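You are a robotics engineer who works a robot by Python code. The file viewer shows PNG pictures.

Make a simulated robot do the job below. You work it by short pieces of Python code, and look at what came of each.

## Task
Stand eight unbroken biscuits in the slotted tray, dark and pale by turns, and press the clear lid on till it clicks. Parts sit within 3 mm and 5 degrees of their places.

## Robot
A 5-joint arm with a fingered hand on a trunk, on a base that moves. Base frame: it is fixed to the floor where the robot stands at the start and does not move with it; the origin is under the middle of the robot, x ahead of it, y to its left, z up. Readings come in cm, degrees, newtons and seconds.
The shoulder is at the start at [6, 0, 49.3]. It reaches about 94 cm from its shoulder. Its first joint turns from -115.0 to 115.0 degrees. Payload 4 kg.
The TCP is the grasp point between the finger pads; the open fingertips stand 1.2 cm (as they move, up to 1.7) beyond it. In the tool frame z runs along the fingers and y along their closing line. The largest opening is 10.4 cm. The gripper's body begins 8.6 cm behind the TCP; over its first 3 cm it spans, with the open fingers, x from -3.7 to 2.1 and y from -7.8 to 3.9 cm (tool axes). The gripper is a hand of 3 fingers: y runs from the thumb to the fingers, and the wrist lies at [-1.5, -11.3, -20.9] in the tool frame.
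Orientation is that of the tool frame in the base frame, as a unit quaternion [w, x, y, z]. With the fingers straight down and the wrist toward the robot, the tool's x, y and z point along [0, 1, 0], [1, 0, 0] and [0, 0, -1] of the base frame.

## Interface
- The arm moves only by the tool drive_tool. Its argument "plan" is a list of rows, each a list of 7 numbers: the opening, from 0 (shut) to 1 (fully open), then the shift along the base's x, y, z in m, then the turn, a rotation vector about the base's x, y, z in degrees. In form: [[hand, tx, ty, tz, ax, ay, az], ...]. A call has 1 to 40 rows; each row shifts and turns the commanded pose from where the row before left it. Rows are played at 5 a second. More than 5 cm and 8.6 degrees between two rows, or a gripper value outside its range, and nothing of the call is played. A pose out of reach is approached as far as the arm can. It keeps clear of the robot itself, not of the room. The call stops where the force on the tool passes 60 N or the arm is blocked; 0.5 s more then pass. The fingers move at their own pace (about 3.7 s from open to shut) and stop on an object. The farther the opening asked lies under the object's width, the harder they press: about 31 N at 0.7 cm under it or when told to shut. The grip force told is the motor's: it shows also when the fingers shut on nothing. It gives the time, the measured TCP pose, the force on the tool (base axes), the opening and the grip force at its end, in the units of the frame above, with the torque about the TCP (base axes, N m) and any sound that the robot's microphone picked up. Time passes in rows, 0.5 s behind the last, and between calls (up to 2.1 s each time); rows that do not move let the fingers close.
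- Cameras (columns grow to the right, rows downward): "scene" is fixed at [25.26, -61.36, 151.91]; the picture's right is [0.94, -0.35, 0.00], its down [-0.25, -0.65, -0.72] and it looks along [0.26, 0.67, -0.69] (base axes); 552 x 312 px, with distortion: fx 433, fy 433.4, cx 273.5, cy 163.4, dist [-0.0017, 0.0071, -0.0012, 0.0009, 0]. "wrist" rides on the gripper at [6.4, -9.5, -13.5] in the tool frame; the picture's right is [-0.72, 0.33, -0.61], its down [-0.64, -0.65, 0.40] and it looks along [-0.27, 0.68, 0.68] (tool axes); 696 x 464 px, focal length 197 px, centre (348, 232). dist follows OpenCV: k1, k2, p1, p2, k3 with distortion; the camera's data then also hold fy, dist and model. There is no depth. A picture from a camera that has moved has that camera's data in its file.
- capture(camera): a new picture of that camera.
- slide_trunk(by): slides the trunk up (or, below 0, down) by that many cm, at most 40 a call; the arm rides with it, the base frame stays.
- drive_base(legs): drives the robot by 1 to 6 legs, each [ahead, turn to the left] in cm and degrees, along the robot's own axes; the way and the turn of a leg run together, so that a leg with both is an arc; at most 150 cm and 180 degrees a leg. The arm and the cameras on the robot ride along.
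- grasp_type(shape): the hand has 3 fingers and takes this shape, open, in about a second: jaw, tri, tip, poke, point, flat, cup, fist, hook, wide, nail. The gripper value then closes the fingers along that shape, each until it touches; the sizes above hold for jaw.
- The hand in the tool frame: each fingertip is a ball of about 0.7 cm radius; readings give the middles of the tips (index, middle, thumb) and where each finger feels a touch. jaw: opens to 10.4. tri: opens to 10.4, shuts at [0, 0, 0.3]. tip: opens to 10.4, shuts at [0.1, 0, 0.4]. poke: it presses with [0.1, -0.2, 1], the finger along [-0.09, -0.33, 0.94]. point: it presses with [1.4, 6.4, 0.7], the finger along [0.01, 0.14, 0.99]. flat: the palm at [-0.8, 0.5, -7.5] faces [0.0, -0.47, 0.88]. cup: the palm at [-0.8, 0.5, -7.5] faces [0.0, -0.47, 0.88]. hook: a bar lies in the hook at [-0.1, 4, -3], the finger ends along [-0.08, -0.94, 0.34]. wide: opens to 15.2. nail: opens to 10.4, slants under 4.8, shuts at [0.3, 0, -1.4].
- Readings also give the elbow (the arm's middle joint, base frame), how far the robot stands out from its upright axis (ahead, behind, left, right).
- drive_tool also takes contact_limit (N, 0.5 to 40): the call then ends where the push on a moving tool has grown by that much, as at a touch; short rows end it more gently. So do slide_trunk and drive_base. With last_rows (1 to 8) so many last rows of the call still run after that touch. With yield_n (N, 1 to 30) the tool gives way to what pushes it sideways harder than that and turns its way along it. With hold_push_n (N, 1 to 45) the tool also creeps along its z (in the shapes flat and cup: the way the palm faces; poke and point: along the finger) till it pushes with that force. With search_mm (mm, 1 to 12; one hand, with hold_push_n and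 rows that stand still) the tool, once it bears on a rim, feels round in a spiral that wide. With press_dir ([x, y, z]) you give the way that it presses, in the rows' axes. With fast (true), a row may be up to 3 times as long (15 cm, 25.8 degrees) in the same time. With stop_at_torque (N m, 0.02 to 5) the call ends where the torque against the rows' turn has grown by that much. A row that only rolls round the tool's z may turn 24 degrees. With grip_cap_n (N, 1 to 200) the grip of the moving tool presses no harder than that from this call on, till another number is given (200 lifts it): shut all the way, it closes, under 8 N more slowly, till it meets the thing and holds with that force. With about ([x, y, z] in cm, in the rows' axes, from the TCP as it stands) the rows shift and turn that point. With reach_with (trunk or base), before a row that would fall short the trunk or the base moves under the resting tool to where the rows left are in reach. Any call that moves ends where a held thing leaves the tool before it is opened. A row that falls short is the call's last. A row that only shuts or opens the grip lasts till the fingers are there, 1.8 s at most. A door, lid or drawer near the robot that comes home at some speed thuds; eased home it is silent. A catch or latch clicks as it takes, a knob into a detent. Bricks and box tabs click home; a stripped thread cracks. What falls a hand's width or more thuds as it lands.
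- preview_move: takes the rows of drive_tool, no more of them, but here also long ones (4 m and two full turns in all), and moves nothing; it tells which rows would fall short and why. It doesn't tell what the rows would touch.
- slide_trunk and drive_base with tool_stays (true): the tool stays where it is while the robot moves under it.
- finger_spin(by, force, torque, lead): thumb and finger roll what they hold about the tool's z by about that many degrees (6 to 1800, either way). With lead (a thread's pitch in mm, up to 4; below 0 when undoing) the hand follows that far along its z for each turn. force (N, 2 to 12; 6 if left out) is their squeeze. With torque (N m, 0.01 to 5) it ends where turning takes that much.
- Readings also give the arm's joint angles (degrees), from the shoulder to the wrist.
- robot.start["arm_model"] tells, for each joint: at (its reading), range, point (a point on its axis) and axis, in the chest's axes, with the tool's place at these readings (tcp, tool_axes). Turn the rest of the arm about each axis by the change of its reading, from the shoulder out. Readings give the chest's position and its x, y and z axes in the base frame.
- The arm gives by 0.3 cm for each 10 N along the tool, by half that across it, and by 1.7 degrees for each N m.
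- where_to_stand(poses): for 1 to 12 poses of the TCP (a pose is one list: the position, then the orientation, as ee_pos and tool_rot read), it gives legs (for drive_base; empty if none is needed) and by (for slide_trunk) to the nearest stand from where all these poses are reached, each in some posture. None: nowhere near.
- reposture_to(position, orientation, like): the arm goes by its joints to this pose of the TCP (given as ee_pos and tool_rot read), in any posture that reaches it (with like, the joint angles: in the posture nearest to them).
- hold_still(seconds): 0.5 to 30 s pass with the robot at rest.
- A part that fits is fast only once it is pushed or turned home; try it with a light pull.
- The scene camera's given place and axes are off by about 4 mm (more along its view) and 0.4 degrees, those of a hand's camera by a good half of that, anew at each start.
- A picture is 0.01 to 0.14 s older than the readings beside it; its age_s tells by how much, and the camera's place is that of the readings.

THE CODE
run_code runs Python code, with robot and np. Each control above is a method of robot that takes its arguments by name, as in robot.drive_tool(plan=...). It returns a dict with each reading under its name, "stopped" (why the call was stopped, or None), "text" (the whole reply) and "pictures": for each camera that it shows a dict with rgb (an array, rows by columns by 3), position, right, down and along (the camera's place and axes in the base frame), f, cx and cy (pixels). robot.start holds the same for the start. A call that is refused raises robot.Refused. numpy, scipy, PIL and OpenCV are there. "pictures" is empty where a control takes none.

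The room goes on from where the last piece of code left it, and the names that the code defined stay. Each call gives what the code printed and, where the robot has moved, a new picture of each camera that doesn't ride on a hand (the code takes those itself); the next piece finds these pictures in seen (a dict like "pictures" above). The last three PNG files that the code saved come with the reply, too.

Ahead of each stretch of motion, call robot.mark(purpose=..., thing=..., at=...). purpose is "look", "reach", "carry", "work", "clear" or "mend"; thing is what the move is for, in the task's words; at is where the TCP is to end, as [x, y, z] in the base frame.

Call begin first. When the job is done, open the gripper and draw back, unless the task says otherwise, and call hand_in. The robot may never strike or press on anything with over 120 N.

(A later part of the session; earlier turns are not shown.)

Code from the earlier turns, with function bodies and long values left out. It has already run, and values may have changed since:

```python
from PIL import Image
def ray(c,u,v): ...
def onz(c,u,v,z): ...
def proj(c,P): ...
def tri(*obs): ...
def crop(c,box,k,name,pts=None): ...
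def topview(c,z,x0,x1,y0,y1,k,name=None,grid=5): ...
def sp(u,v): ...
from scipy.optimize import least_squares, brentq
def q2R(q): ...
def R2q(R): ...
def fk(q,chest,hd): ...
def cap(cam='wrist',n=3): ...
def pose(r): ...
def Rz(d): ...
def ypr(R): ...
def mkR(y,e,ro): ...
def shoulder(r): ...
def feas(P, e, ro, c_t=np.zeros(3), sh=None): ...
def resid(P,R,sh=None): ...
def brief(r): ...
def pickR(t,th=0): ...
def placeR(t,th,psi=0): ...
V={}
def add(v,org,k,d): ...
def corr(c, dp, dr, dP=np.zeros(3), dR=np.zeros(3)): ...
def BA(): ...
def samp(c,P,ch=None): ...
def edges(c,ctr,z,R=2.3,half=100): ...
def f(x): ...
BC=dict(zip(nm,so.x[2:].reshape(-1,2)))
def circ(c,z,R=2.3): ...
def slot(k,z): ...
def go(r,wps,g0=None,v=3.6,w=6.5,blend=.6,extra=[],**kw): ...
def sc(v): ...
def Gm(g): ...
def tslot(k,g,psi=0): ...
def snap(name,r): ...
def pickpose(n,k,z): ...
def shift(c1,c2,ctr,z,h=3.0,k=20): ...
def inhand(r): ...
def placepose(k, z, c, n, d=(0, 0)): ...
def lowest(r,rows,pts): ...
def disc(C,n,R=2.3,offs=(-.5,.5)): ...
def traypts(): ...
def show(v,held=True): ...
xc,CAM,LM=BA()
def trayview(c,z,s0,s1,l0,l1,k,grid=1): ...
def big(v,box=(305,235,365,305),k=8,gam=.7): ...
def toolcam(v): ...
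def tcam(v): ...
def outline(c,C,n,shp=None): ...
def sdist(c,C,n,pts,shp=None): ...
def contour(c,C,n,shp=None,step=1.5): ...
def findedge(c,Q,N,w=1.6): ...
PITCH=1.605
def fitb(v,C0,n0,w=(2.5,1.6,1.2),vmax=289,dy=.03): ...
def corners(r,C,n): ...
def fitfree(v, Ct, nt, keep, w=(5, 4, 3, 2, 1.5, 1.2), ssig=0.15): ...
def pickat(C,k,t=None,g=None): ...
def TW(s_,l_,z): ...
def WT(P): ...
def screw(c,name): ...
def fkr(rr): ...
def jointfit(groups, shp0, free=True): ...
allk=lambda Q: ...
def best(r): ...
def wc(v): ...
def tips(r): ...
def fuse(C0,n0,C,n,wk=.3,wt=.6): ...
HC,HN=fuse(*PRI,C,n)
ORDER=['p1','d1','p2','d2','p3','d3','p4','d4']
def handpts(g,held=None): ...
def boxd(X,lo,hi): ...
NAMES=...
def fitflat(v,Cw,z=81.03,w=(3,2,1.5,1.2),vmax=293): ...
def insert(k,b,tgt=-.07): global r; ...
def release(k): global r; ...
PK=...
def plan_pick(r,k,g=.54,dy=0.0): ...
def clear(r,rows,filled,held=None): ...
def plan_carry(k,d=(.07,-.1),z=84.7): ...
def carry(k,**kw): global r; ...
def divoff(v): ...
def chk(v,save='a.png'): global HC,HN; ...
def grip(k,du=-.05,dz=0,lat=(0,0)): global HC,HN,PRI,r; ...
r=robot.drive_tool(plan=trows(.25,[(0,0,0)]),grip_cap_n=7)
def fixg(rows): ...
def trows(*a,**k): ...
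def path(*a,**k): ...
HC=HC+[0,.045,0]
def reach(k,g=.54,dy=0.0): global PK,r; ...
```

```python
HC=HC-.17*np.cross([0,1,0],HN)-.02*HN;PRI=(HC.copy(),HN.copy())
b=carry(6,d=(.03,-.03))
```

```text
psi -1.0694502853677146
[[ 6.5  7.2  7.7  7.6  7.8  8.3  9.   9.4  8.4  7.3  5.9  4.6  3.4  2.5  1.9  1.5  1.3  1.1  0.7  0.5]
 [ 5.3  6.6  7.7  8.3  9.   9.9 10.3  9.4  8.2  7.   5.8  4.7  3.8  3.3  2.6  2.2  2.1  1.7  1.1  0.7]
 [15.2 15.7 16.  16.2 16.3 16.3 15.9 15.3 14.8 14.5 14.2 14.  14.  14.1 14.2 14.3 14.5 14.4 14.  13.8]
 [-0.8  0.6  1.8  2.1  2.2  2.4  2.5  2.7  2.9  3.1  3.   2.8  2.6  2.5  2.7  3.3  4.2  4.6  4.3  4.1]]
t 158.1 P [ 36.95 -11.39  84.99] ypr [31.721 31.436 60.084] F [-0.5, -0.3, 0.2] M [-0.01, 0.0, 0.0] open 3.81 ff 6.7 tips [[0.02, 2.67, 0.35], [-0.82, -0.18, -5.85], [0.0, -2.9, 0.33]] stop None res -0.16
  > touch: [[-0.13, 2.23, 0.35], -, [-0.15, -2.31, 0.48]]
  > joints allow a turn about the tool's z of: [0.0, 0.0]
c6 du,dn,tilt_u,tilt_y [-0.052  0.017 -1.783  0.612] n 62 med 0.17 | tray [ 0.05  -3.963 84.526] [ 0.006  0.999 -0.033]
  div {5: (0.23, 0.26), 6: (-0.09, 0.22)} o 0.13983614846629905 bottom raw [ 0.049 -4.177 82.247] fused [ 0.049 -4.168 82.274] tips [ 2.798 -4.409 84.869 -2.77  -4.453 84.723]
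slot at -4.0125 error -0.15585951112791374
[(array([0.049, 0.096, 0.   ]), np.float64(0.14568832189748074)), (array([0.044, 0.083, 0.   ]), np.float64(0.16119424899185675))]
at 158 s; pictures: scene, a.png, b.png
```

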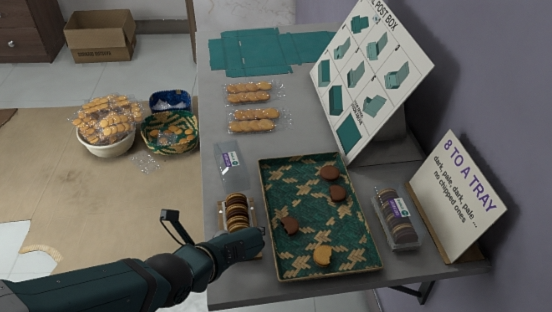

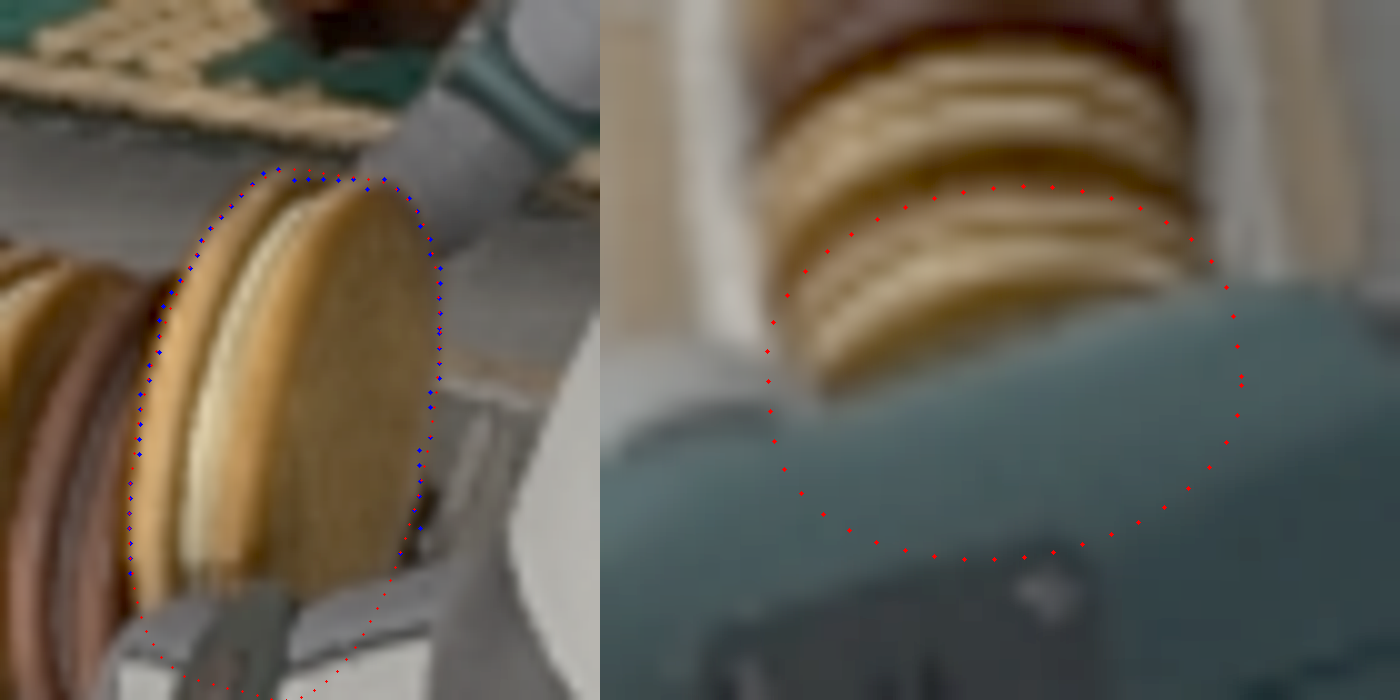

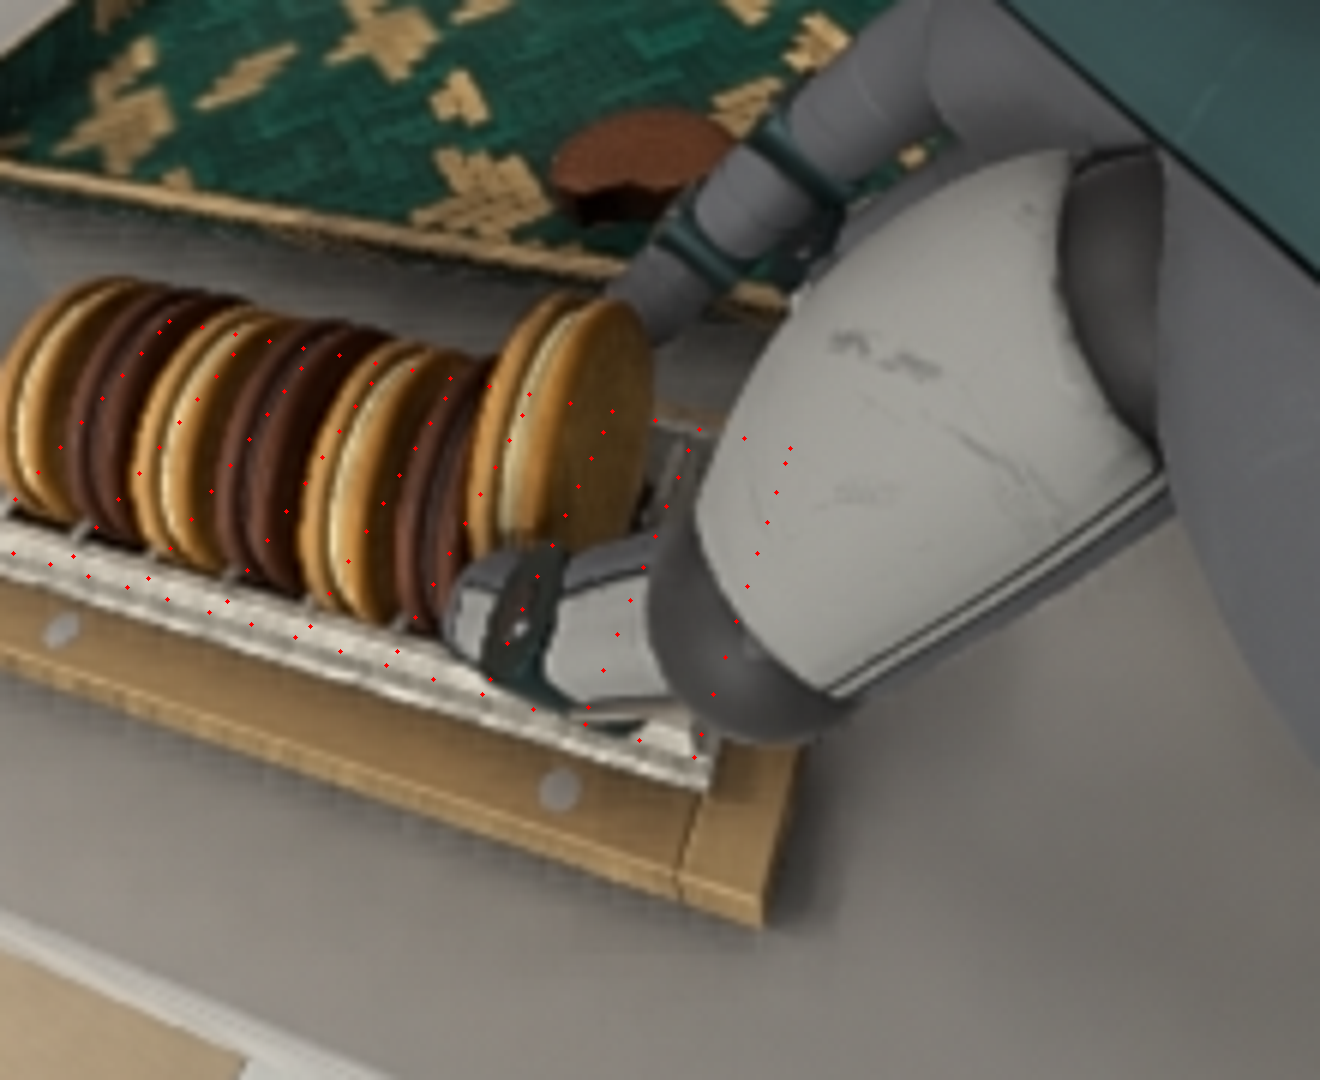

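```python
if insert(6,b,tgt=-.06):release(6)
```

```text
t 160.4 P [ 36.85 -11.27  83.32] ypr [31.721 31.436 60.084] F [0.0, 0.2, 1.2] M [0.0, -0.03, -0.02] open 3.81 ff 7.0 tips [[0.02, 2.67, 0.35], [-0.82, -0.18, -5.85], [0.0, -2.9, 0.33]] stop None res 0.11
  > touch: [[-0.08, 2.21, 0.46], -, [-0.15, -2.38, 0.41]]
  > joints allow a turn about the tool's z of: [0.0, 0.0]
centre [-0.049 -3.898 82.868] tips [ 2.7   -4.191 83.185 -2.868 -4.239 83.035]
i6 du,dn,tilt_u,tilt_y [0.01  0.059 0.437 0.844] n 59 med 0.28 | tray [-0.049 -3.839 82.876] [ 0.017  1.    -0.015]
t 161.7 P [ 36.83 -11.25  83.31] ypr [31.721 31.436 60.084] F [0.2, -0.2, -0.7] M [0.03, -0.01, 0.01] open 5.5 ff 0.1 tips [[-0.01, 3.39, 0.37], [-0.77, -0.38, -4.84], [-0.16, -3.48, 0.35]] stop None res 0.16
  > mean force: [0.18, -0.08, 0.48]
  > joints allow a turn about the tool's z of: [0.0, 0.0]
at 162 s; pictures: scene, a.png, b.png
```

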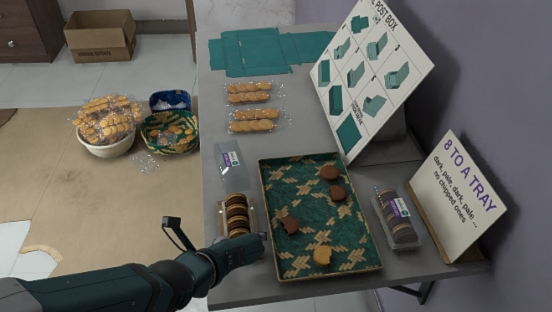

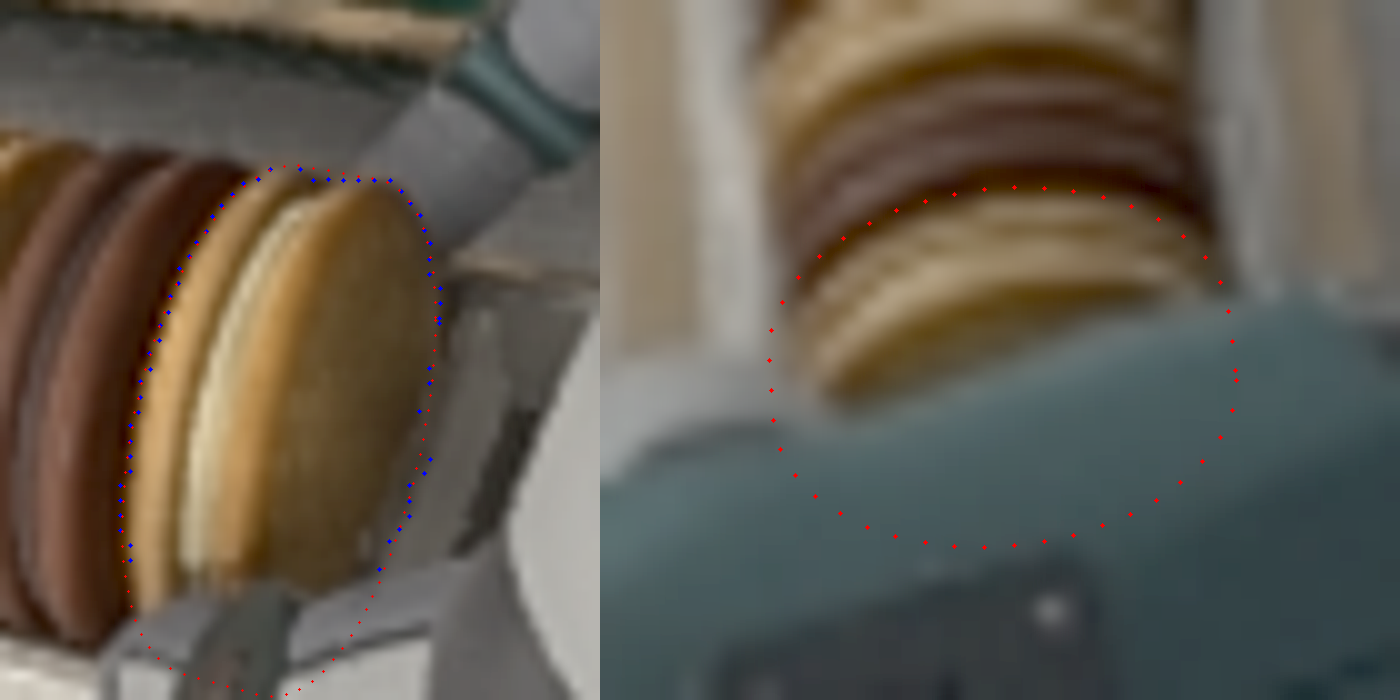

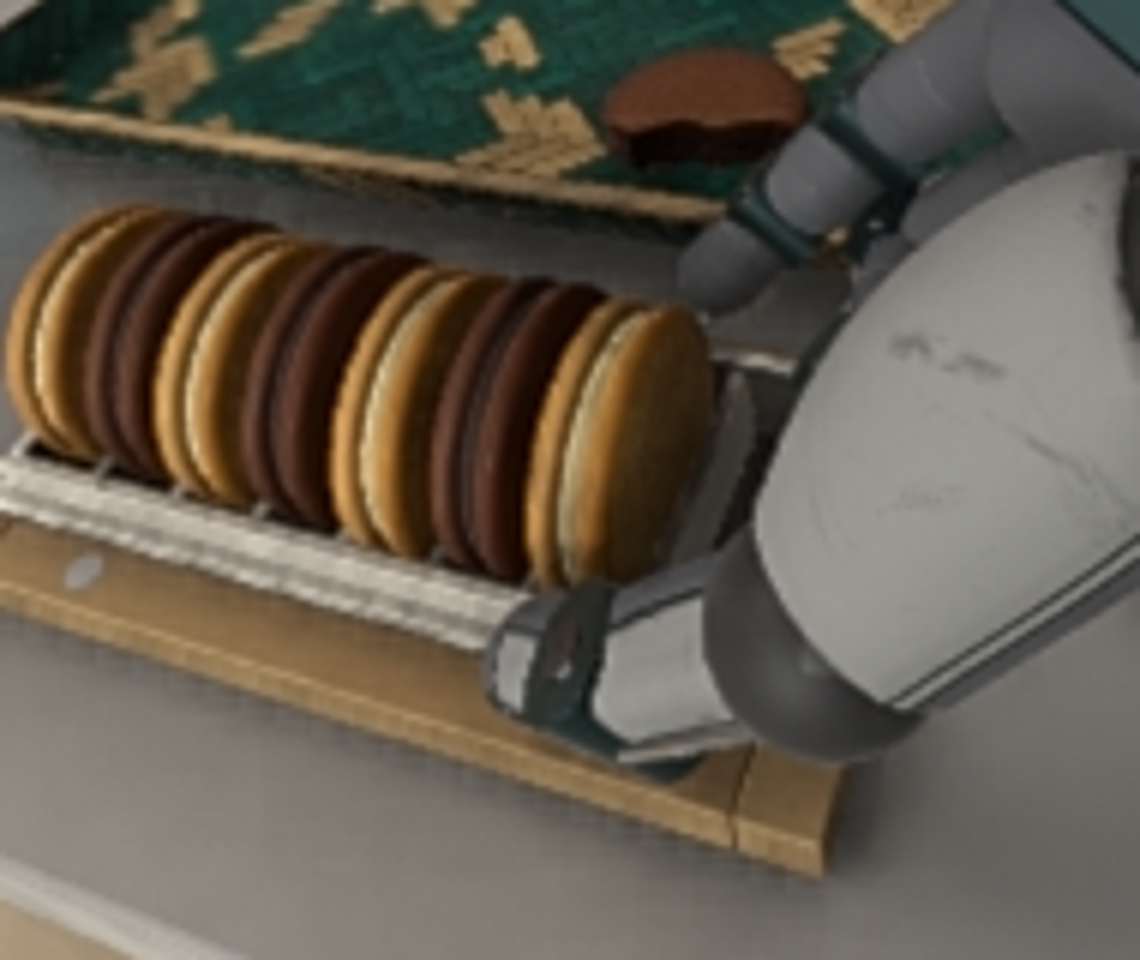

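```python
BC['d4']=BC['d4']+[.06,0]
xb=reach(7,.505,.05)
```

```text
[[ 0.4  1.1  1.8  1.5  1.   0.9  1.3  2.1  3.2  4.5  5.8  7.1  8.2  8.3  7.3  6.4  5.8  5.5  5.5  5.3  4.8  4.5  4.2  4.   3.9  3.9]
 [ 0.8  2.2  3.6  3.9  3.7  3.6  3.5  3.5  4.   4.9  6.1  7.3  8.3  9.5 10.1  9.1  8.2  7.4  7.   6.4  5.6  5.2  4.9  4.6  4.4  4.4]
 [13.8 14.2 14.6 14.1 13.  12.1 11.4 10.8 10.2  9.8  9.6  9.7 10.  10.  10.2 10.2  9.9  9.1  8.4  7.8  7.4  7.1  7.   6.8  6.8  6.7]
 [ 2.6  3.6  4.7  5.   5.   5.3  5.2  4.3  3.6  3.5  3.5  3.3  3.   2.7  2.4  2.2  2.   1.8  1.6  0.8 -0.  -0.5 -0.9 -0.9 -0.9 -0.9]]
t 167.9 P [61.83  0.78 81.52] ypr [ 33.956  34.328 -58.151] F [0.4, -0.1, 0.0] M [0.0, 0.01, -0.01] open 5.29 ff 0.1 tips [[0.11, 3.32, 0.42], [-0.8, -0.36, -4.73], [0.04, -3.55, 0.33]] stop None res 0.03
  > touch: [-, -, [0.41, -3.85, 1.25]]
  > joints allow a turn about the tool's z of: [0.0, 0.0]
flat fit [62.097  0.365] vs [62.184  0.541] n 66 | biscuit from tips: u -0.06 y -0.22 (map: u -0.10 y -0.03), tips z [81.198 81.25 ]
at 168 s; pictures: scene, a.png
```

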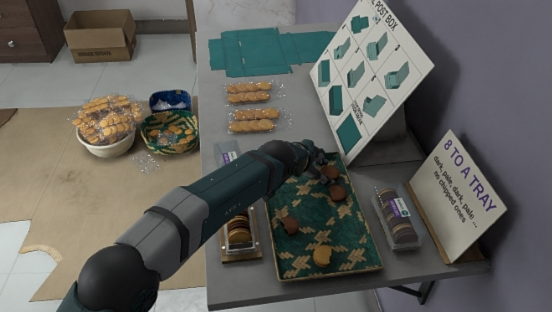

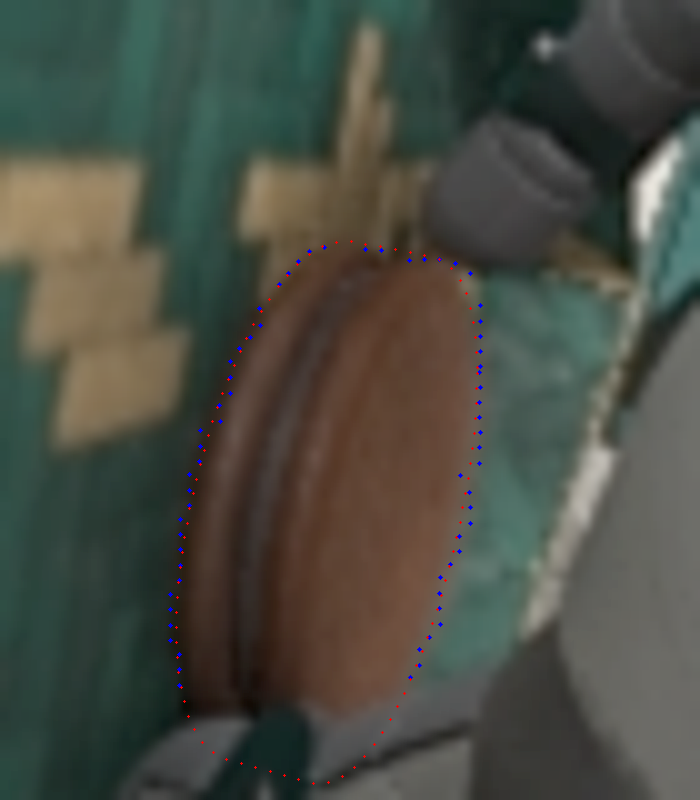

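```python
def grip(k,du=-.05):
    global r,HC,HN,PRI
    r=robot.drive_tool(plan=trows(.3,[(0,0,0),(0,0,0)]),grip_cap_n=7);brief(r);snap('g%d'%k,r)
    HC,HN=inhand(r);print('n-offset',HC@HN,'tips z',tips(r)[[0,2],2]);HC=HC+du*np.cross([0,1,0],HN)+max(0,.55-HC@HN)*HN;PRI=(HC.copy(),HN.copy());print(PRI)
    C,n,a=fitb('g%d'%k,HC,HN);Image.fromarray(a).save('b.png')
    assert 3.7<r['opening']<4.5 and r['finger_force']>3
grip(7,du=-.1);b=carry(7,d=(.05,.08),z=84.95)
```

```text
t 169.2 P [61.83  0.78 81.53] ypr [ 33.956  34.328 -58.151] F [0.1, 0.6, -0.1] M [-0.01, 0.01, -0.01] open 3.99 ff 7.2 tips [[0.01, 2.64, 0.4], [-0.8, -0.28, -5.38], [0.04, -3.01, 0.3]] stop None res 0.03
  > mean force: [-0.4, -0.19, 0.26]
  > touch: [[-0.11, 2.07, 0.47], -, [0.07, -2.45, 0.37]]
  > joints allow a turn about the tool's z of: [0.0, 0.0]
n-offset 0.5167181225758668 tips z [81.266 81.27 ]
(array([ 0.131, -0.167,  0.641]), array([ 0.701, -0.008,  0.713]))
g7 du,dn,tilt_u,tilt_y [-0.057 -0.014 -0.272  2.373] n 60 med 0.21 | tray [22.32  12.455 81.001] [ 0.005  0.041 -0.999]
psi -0.6435448674241196
[[ 4.2  5.1  5.8  5.9  6.1  6.7  7.4  8.4  9.4  9.3  8.3  7.1  5.8  4.4  3.3  2.4  1.9  1.4  1.2  0.8  0.5  0.4]
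 [ 4.9  6.1  7.1  7.6  8.3  9.2 10.2 11.1 10.4  9.4  8.5  7.4  6.2  5.2  4.6  3.9  3.4  3.3  3.1  2.3  1.4  0.9]
 [ 7.   7.7  8.6  9.5 10.6 11.5 11.9 11.9 11.9 12.2 12.7 13.  13.1 13.3 13.7 14.2 14.7 15.3 15.8 15.7 15.4 15.2]
 [-0.9  0.6  1.7  2.1  2.4  2.6  2.8  3.1  3.3  3.6  3.8  3.9  3.8  3.6  3.5  3.6  3.9  4.6  5.3  5.1  4.4  4.1]]
t 174.7 P [ 36.71 -13.01  85.26] ypr [30.521 33.372 58.588] F [-0.6, -0.5, -1.0] M [-0.01, 0.02, 0.01] open 4.08 ff 7.1 tips [[0.01, 2.64, 0.4], [-0.74, -0.18, -5.71], [0.04, -3.01, 0.3]] stop None res -0.41
  > touch: [[-0.07, 2.13, 0.46], -, [-0.15, -2.36, 0.29]]
  > joints allow a turn about the tool's z of: [0.0, 0.0]
c7 du,dn,tilt_u,tilt_y [-0.132 -0.016 -1.021  1.976] n 56 med 0.31 | tray [-0.006 -5.588 84.826] [ 0.029  0.999 -0.019]
  div {7: (-0.1, 0.2)} o 0.04512529415669629 bottom raw [-0.008 -5.676 82.547] fused [-0.008 -5.688 82.606] tips [ 2.784 -5.881 85.089 -2.867 -5.915 85.083]
slot at -5.6175 error -0.07039705310783262
[(array([-0.029, -0.002,  0.   ]), np.float64(0.14334290776999062)), (array([-0.038, -0.008,  0.   ]), np.float64(0.16755108844308295))]
at 175 s; pictures: scene, a.png, b.png
```

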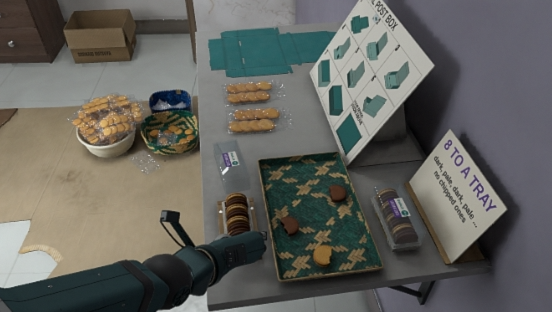

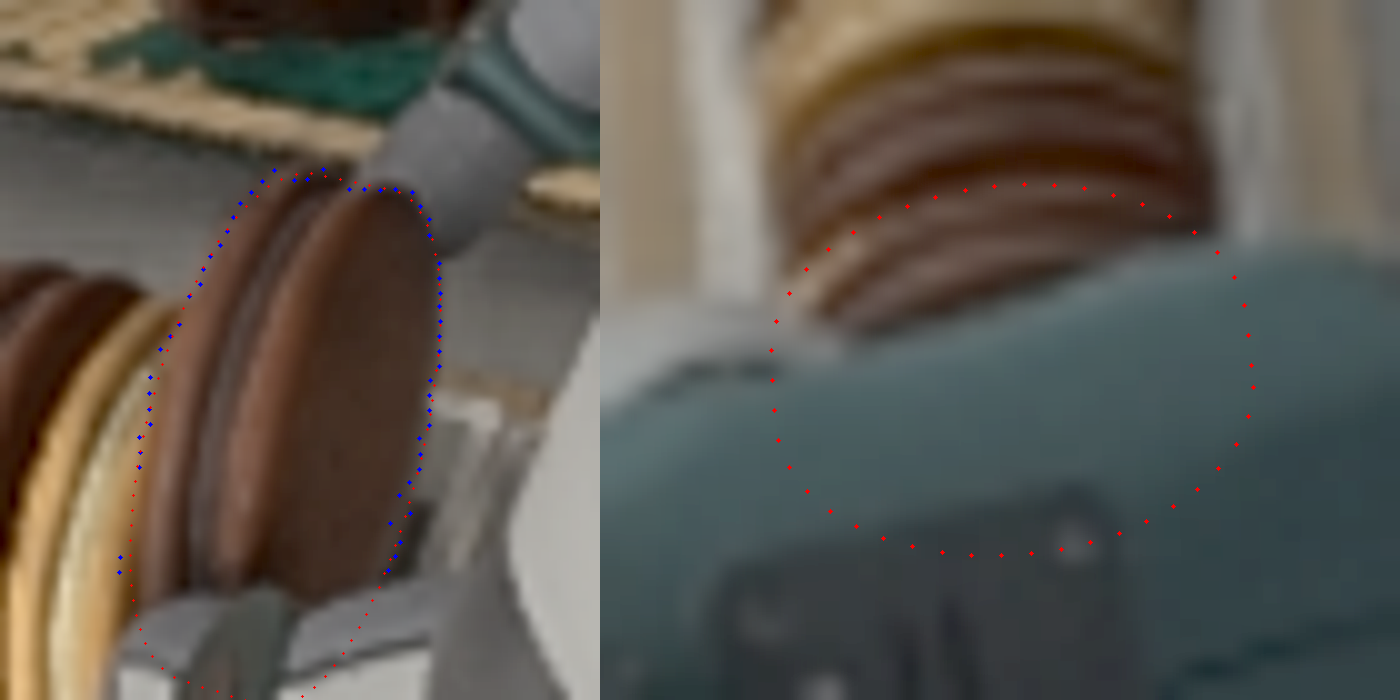

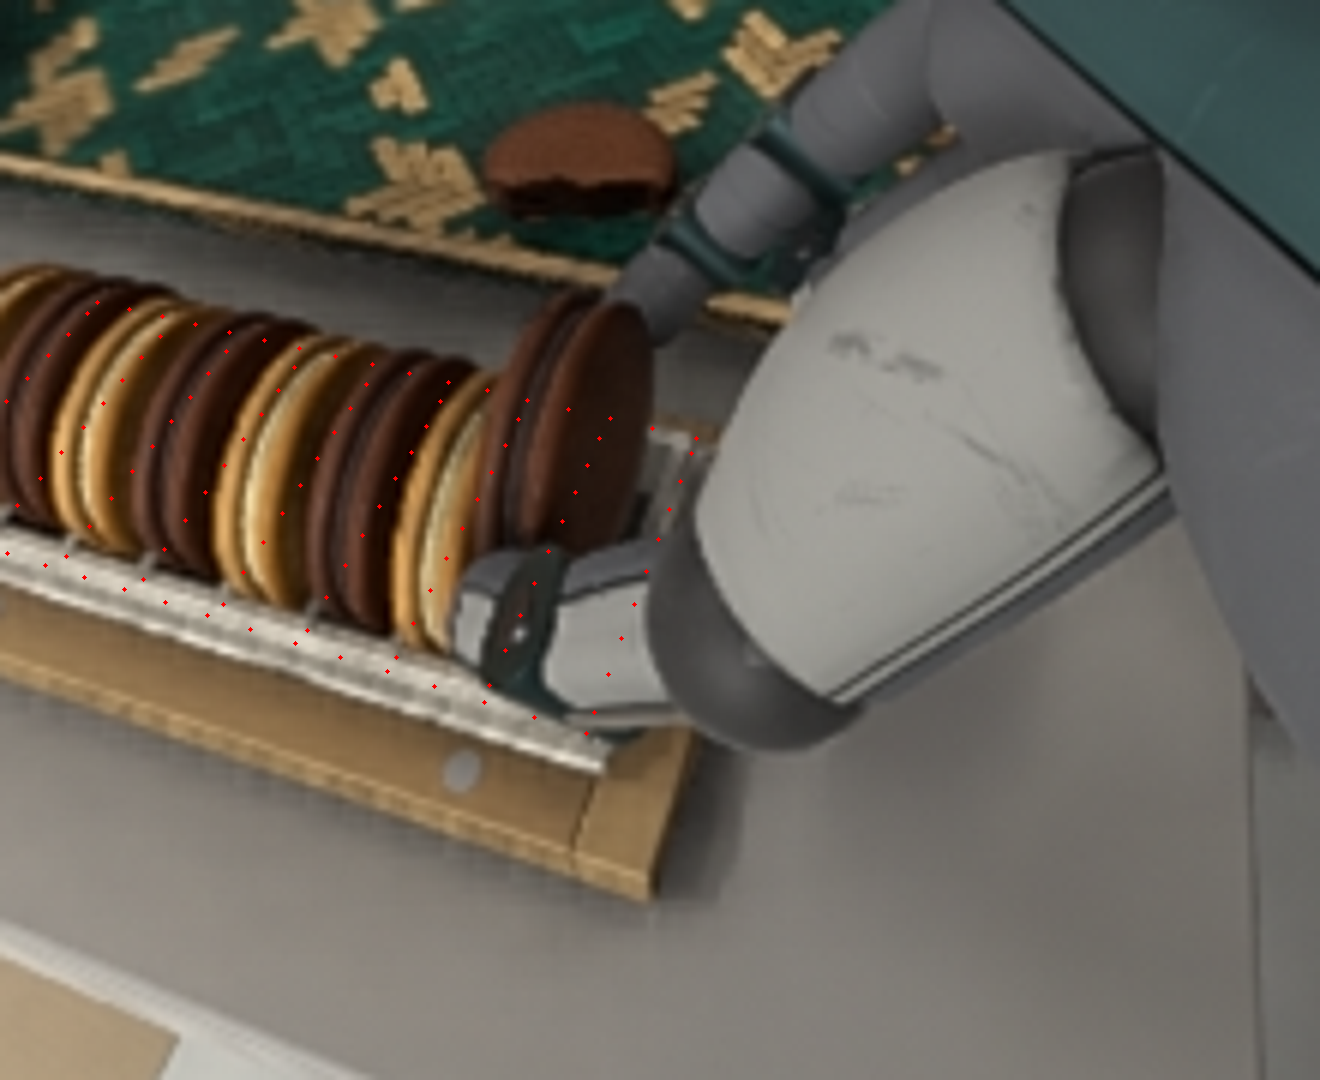

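```python
dl=(3.5-7)*PITCH+.03-b[1];first=b[2]-82.3;rest=b[2]-80.42-first-.6
st=[(.02,dl*.6,-first*.4),(.01,dl*.4,-first*.6)]+[(0,0,-.15)]*4+[(0,0,-rest*f) for f in(.22,.25,.25,.18,.1)]
r=robot.drive_tool(plan=trows(.3,st),contact_limit=3);brief(r);snap('i7',r)
P_,R_=best(r);c=WT(P_+R_@HC);print('centre',c);C,n,a=fitb('i7',HC,HN);Image.fromarray(a).save('a.png')
if c[2]<83.05 and WT(P_+R_@C)[2]<83.3:
    release(7);crop(wc('r7'),(90,130,420,380),4,'b.png')
```

```text
t 177.4 P [ 36.68 -12.86  83.25] ypr [30.521 33.372 58.588] F [-0.2, -0.9, 1.0] M [-0.02, 0.01, 0.0] open 3.96 ff 5.4 tips [[0.01, 2.64, 0.4], [-0.74, -0.18, -5.71], [0.04, -3.01, 0.3]] stop None res -0.15
  > touch: [[0.05, 2.13, 0.45], -, [-0.04, -2.4, 0.25]]
  > joints allow a turn about the tool's z of: [0.0, 0.0]
centre [ 0.047 -5.54  82.749]
i7 du,dn,tilt_u,tilt_y [ 0.035  0.057 -1.445 -1.422] n 58 med 0.24 | tray [ 0.046 -5.482 82.784] [-0.005  0.999 -0.04 ]
t 178.5 P [ 36.77 -12.78  83.07] ypr [30.521 33.372 58.588] F [-0.2, -0.3, 0.0] M [-0.02, 0.03, 0.0] open 5.51 ff 0.0 tips [[0.01, 3.45, 0.33], [-0.87, -0.43, -4.91], [0.01, -3.49, 0.26]] stop None res -0.11
  > mean force: [0.27, -0.31, 0.82]
  > joints allow a turn about the tool's z of: [0.0, 0.0]
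at 179 s; pictures: scene, a.png, b.png
```

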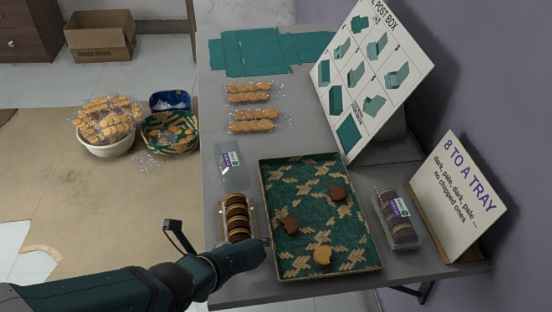

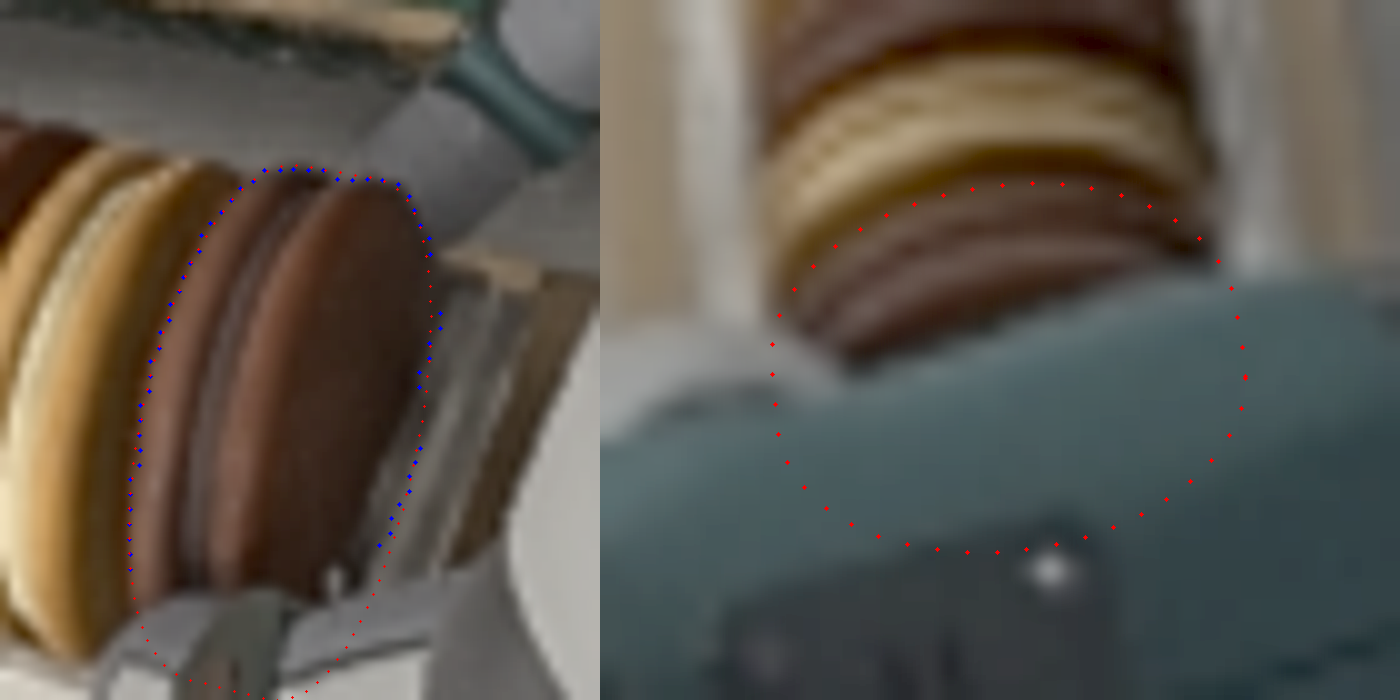

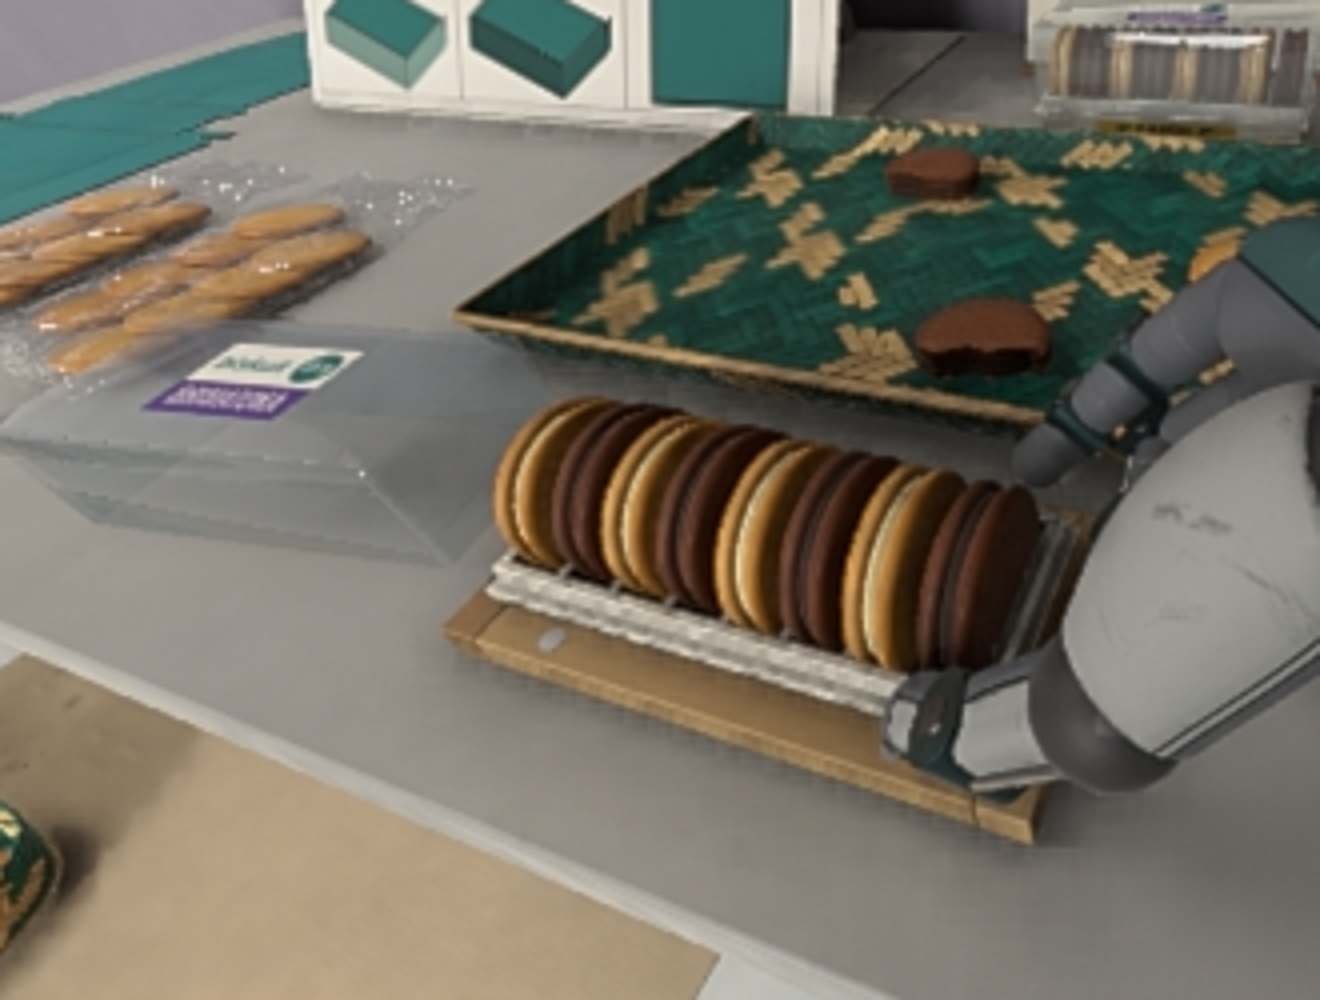

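```python
def enh(v,box,k,lo=70,hi=175):
    a=np.array(Image.fromarray(V[v]['w']['rgb']).crop(box).resize(((box[2]-box[0])*k,(box[3]-box[1])*k),Image.BICUBIC)).astype(float)
    return np.clip((a-lo)/(hi-lo)*255,0,255).astype(np.uint8)
Image.fromarray(enh('7',(100,30,310,300),5,90,175)).save('a.png')
Image.fromarray(enh('6',(190,70,330,220),9,90,175)).save('b.png')
Image.fromarray(enh('17',(180,225,330,315),10,90,175)).save('c.png')
```

```text
at 179 s; pictures: a.png, b.png, c.png
```

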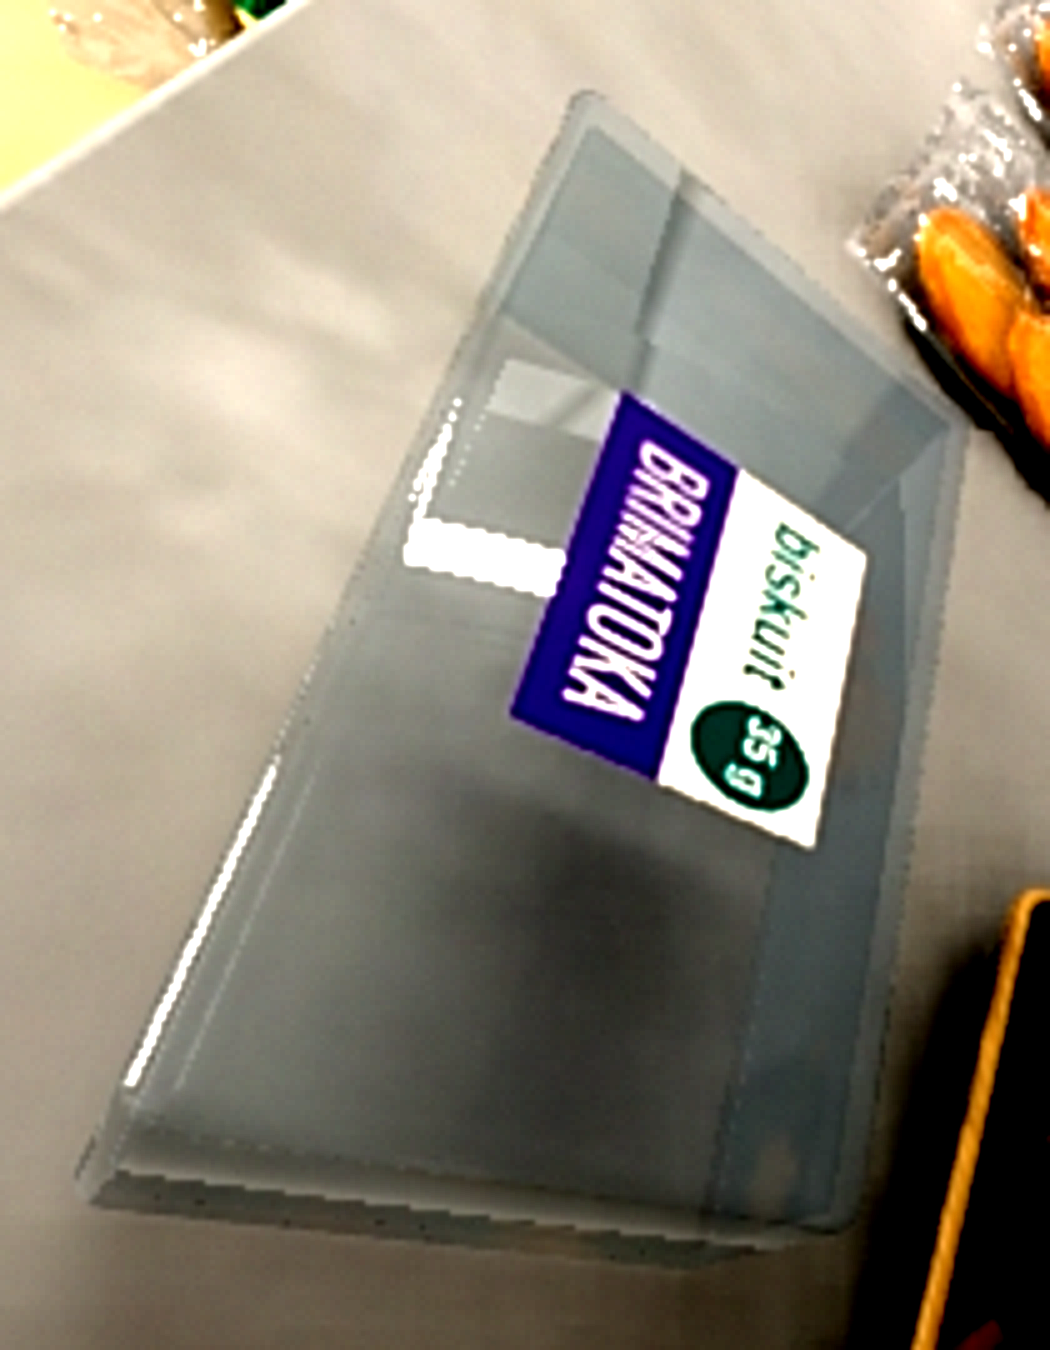

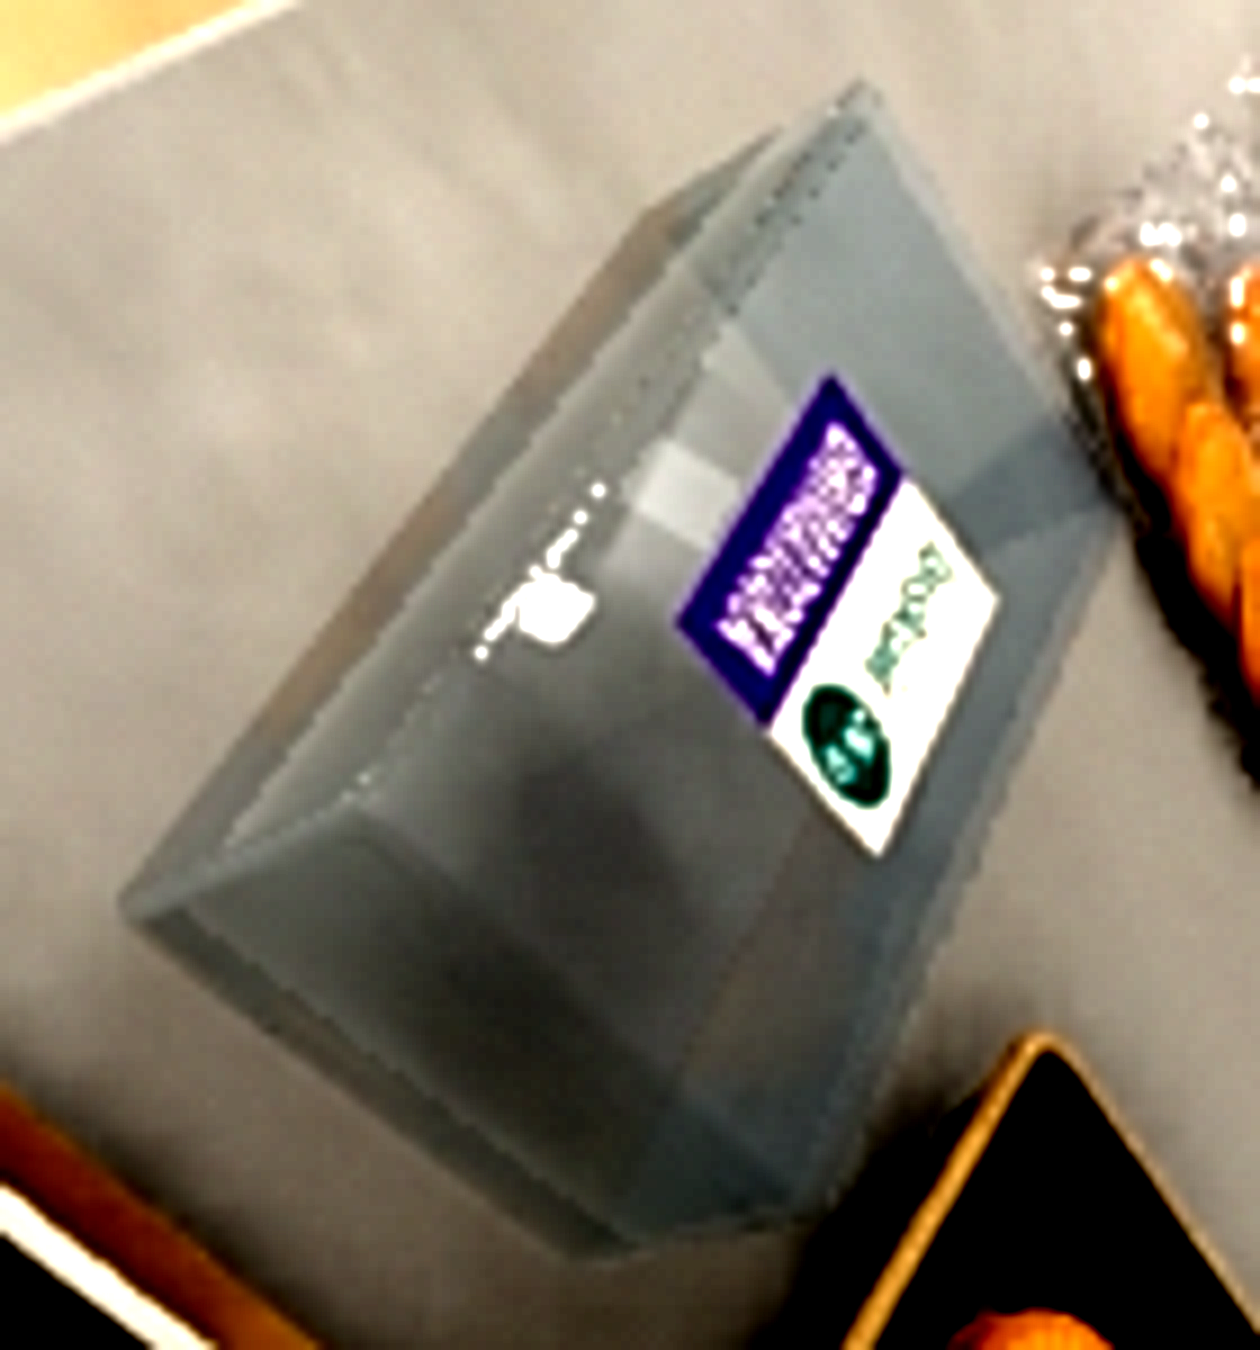

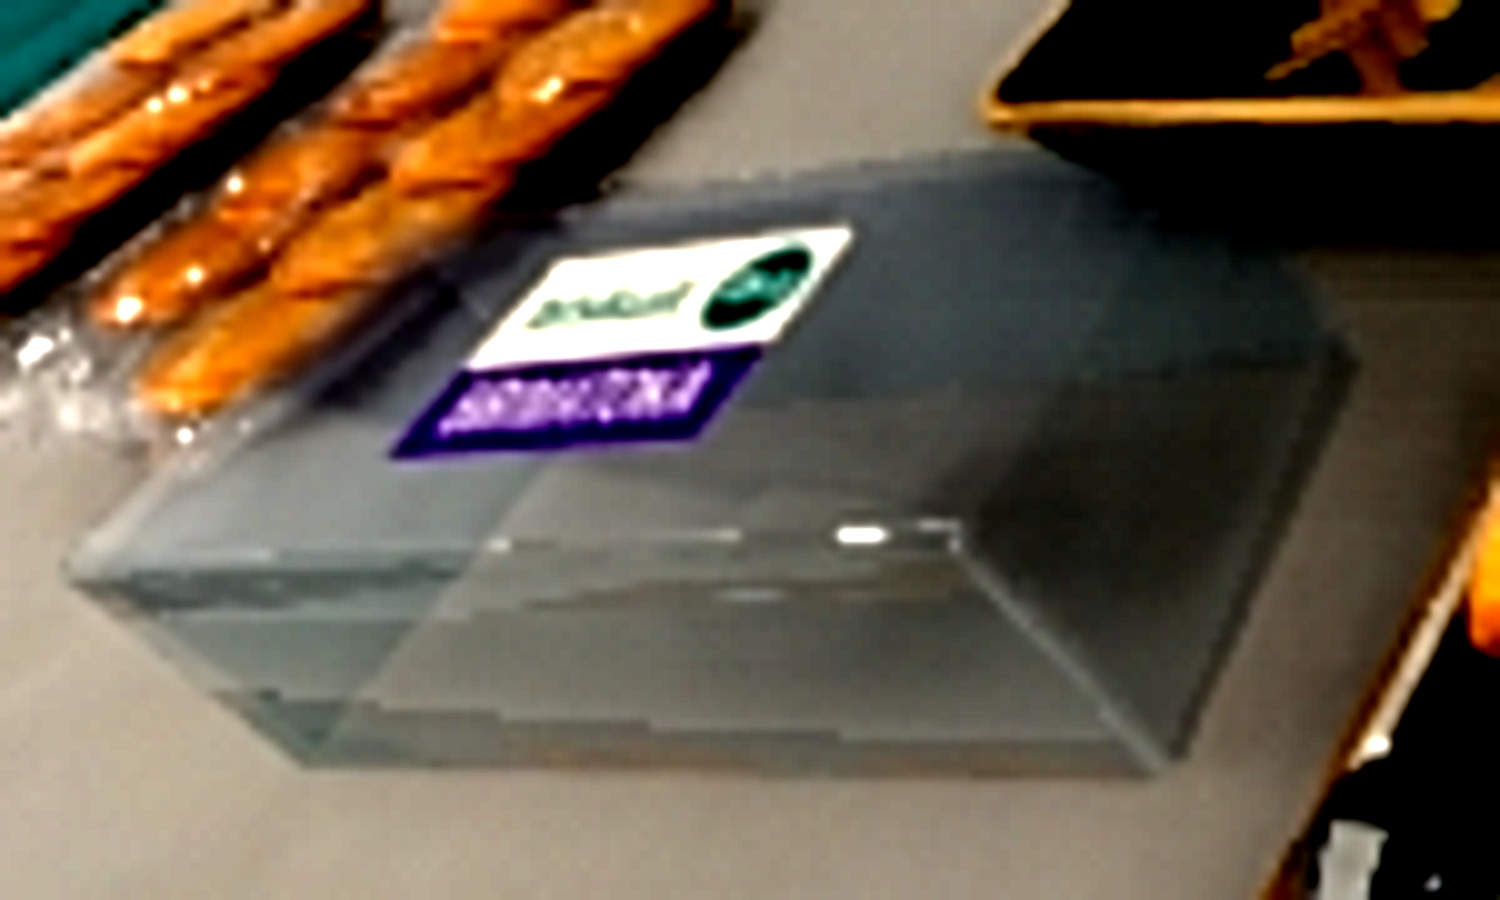

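```python
def px(org,k,pts):return np.array([[org[0]+u/k-.5,org[1]+v/k-.5] for u,v in pts])
LE=[('7',(100,30),5,dict(tL=[(568,103),(450,360),(330,625),(200,905),(125,1075)],tF=[(600,97),(780,256),(940,398)],tR=[(966,460),(925,760),(890,1010),(865,1200)],bN=[(100,1208),(400,1241),(680,1272)]),dict(PF=(622,388),PN=(508,717),WF=(867,554),WN=(813,850))),
('6',(190,70),9,dict(bL=[(125,892),(380,558),(635,218)],bN=[(130,922),(340,1080),(560,1248)],tR=[(845,1185),(960,915),(1105,570)],tF=[(885,100),(975,255)],vFL=[(660,200),(780,125)]),dict(PF=(832,370),PN=(675,622),WF=(1001,598),WN=(877,858))),
('17',(180,225),10,dict(bL=[(310,770),(700,772),(1150,779)],bN=[(1195,752),(1270,575),(1355,372)],tR=[(700,178),(950,150)],tF=[(80,555),(170,482)],vFL=[(100,605),(290,760)]),dict(PF=(385,460),PN=(700,436),WF=(553,260),WN=(855,226)))]
def lidedges(w_,l_,h):
    E={}
    for t,z in(('t',0),('b',-h)):
        E[t+'L']=[(-w_,-l_,z),(-w_,l_,z)];E[t+'R']=[(w_,-l_,z),(w_,l_,z)];E[t+'N']=[(-w_,-l_,z),(w_,-l_,z)];E[t+'F']=[(-w_,l_,z),(w_,l_,z)]
    for nme,a,b in(('vFL',-1,1),('vNL',-1,-1),('vFR',1,1),('vNR',1,-1)):E[nme]=[(a*w_,b*l_,0),(a*w_,b*l_,-h)]
    return {k:np.array(v) for k,v in E.items()}
def ldist(c,AB,pts):
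    a,b=proj(c,AB);d=(b-a)/np.linalg.norm(b-a);return (pts-a)@np.array([-d[1],d[0]])
LS=dict(PF=(-1,1),PN=(-1,-1),WF=(1,1),WN=(1,-1))
def f(x):
    C=x[:3];R=Rz(x[3]);E=lidedges(*x[4:7]);o=[]
    for i,(v,org,k,ed,lab) in enumerate(LE):
        c=dict(wc(v));c['position']=c['position']+x[11+3*i:14+3*i]
        for nme,pts in ed.items():o+=list(ldist(c,C+E[nme]@R.T,px(org,k,pts))/.5)
        for nme,q in lab.items():o+=list((proj(c,C+R@np.array([x[7]+LS[nme][0]*x[9],x[8]+LS[nme][1]*x[10],0.01]))[0]-px(org,k,[q])[0])/.4)
    return np.r_[o,x[11:]/.05]
so=least_squares(f,np.r_[41.5,10.1,84.05,-5,3,6.8,4,0,0,1.6,2.4,np.zeros(9)]);LX=so.x;print(LX,np.std(so.fun),WT(LX[:3]))
# the tray's ledge
print('ledge FL',WT(tri((wc('6'),*px((0,150),5,[(833,168)])[0]),(wc('19'),*px((250,200),7,[(415,205)])[0]),(wc('c1'),*px((280,200),7,[(209,826)])[0]))[0]))
print('ledge NL',WT(tri((wc('c2'),*px((280,200),7,[(1216,1034)])[0]),(wc('c4'),*px((240,200),6,[(959,835)])[0]),(CAM['4'],*px((235,125),6,[(186,920)])[0]),(wc('c7'),*px((240,200),6,[(603,774)])[0]))[0]))
crop(wc('c2'),(390,290,480,380),12,'a.png')
c=wc('a6');print(proj(c,[[69,-16,82]]));crop(c,(300,230,480,420),7,'b.png')
```

```text
[41.461  9.958 84.101 -4.194  2.902  6.643  3.946  0.046  0.14   1.563  2.411 -0.016 -0.01  -0.022  0.042 -0.015  0.02  -0.025  0.025  0.002] 0.6589000119640785 [-0.026 17.265 84.101]
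ledge FL [-2.977  6.957 81.39 ]
ledge NL [-2.881 -6.83  81.25 ]
[[359.346 314.406]]
at 179 s; pictures: a.png, b.png
```

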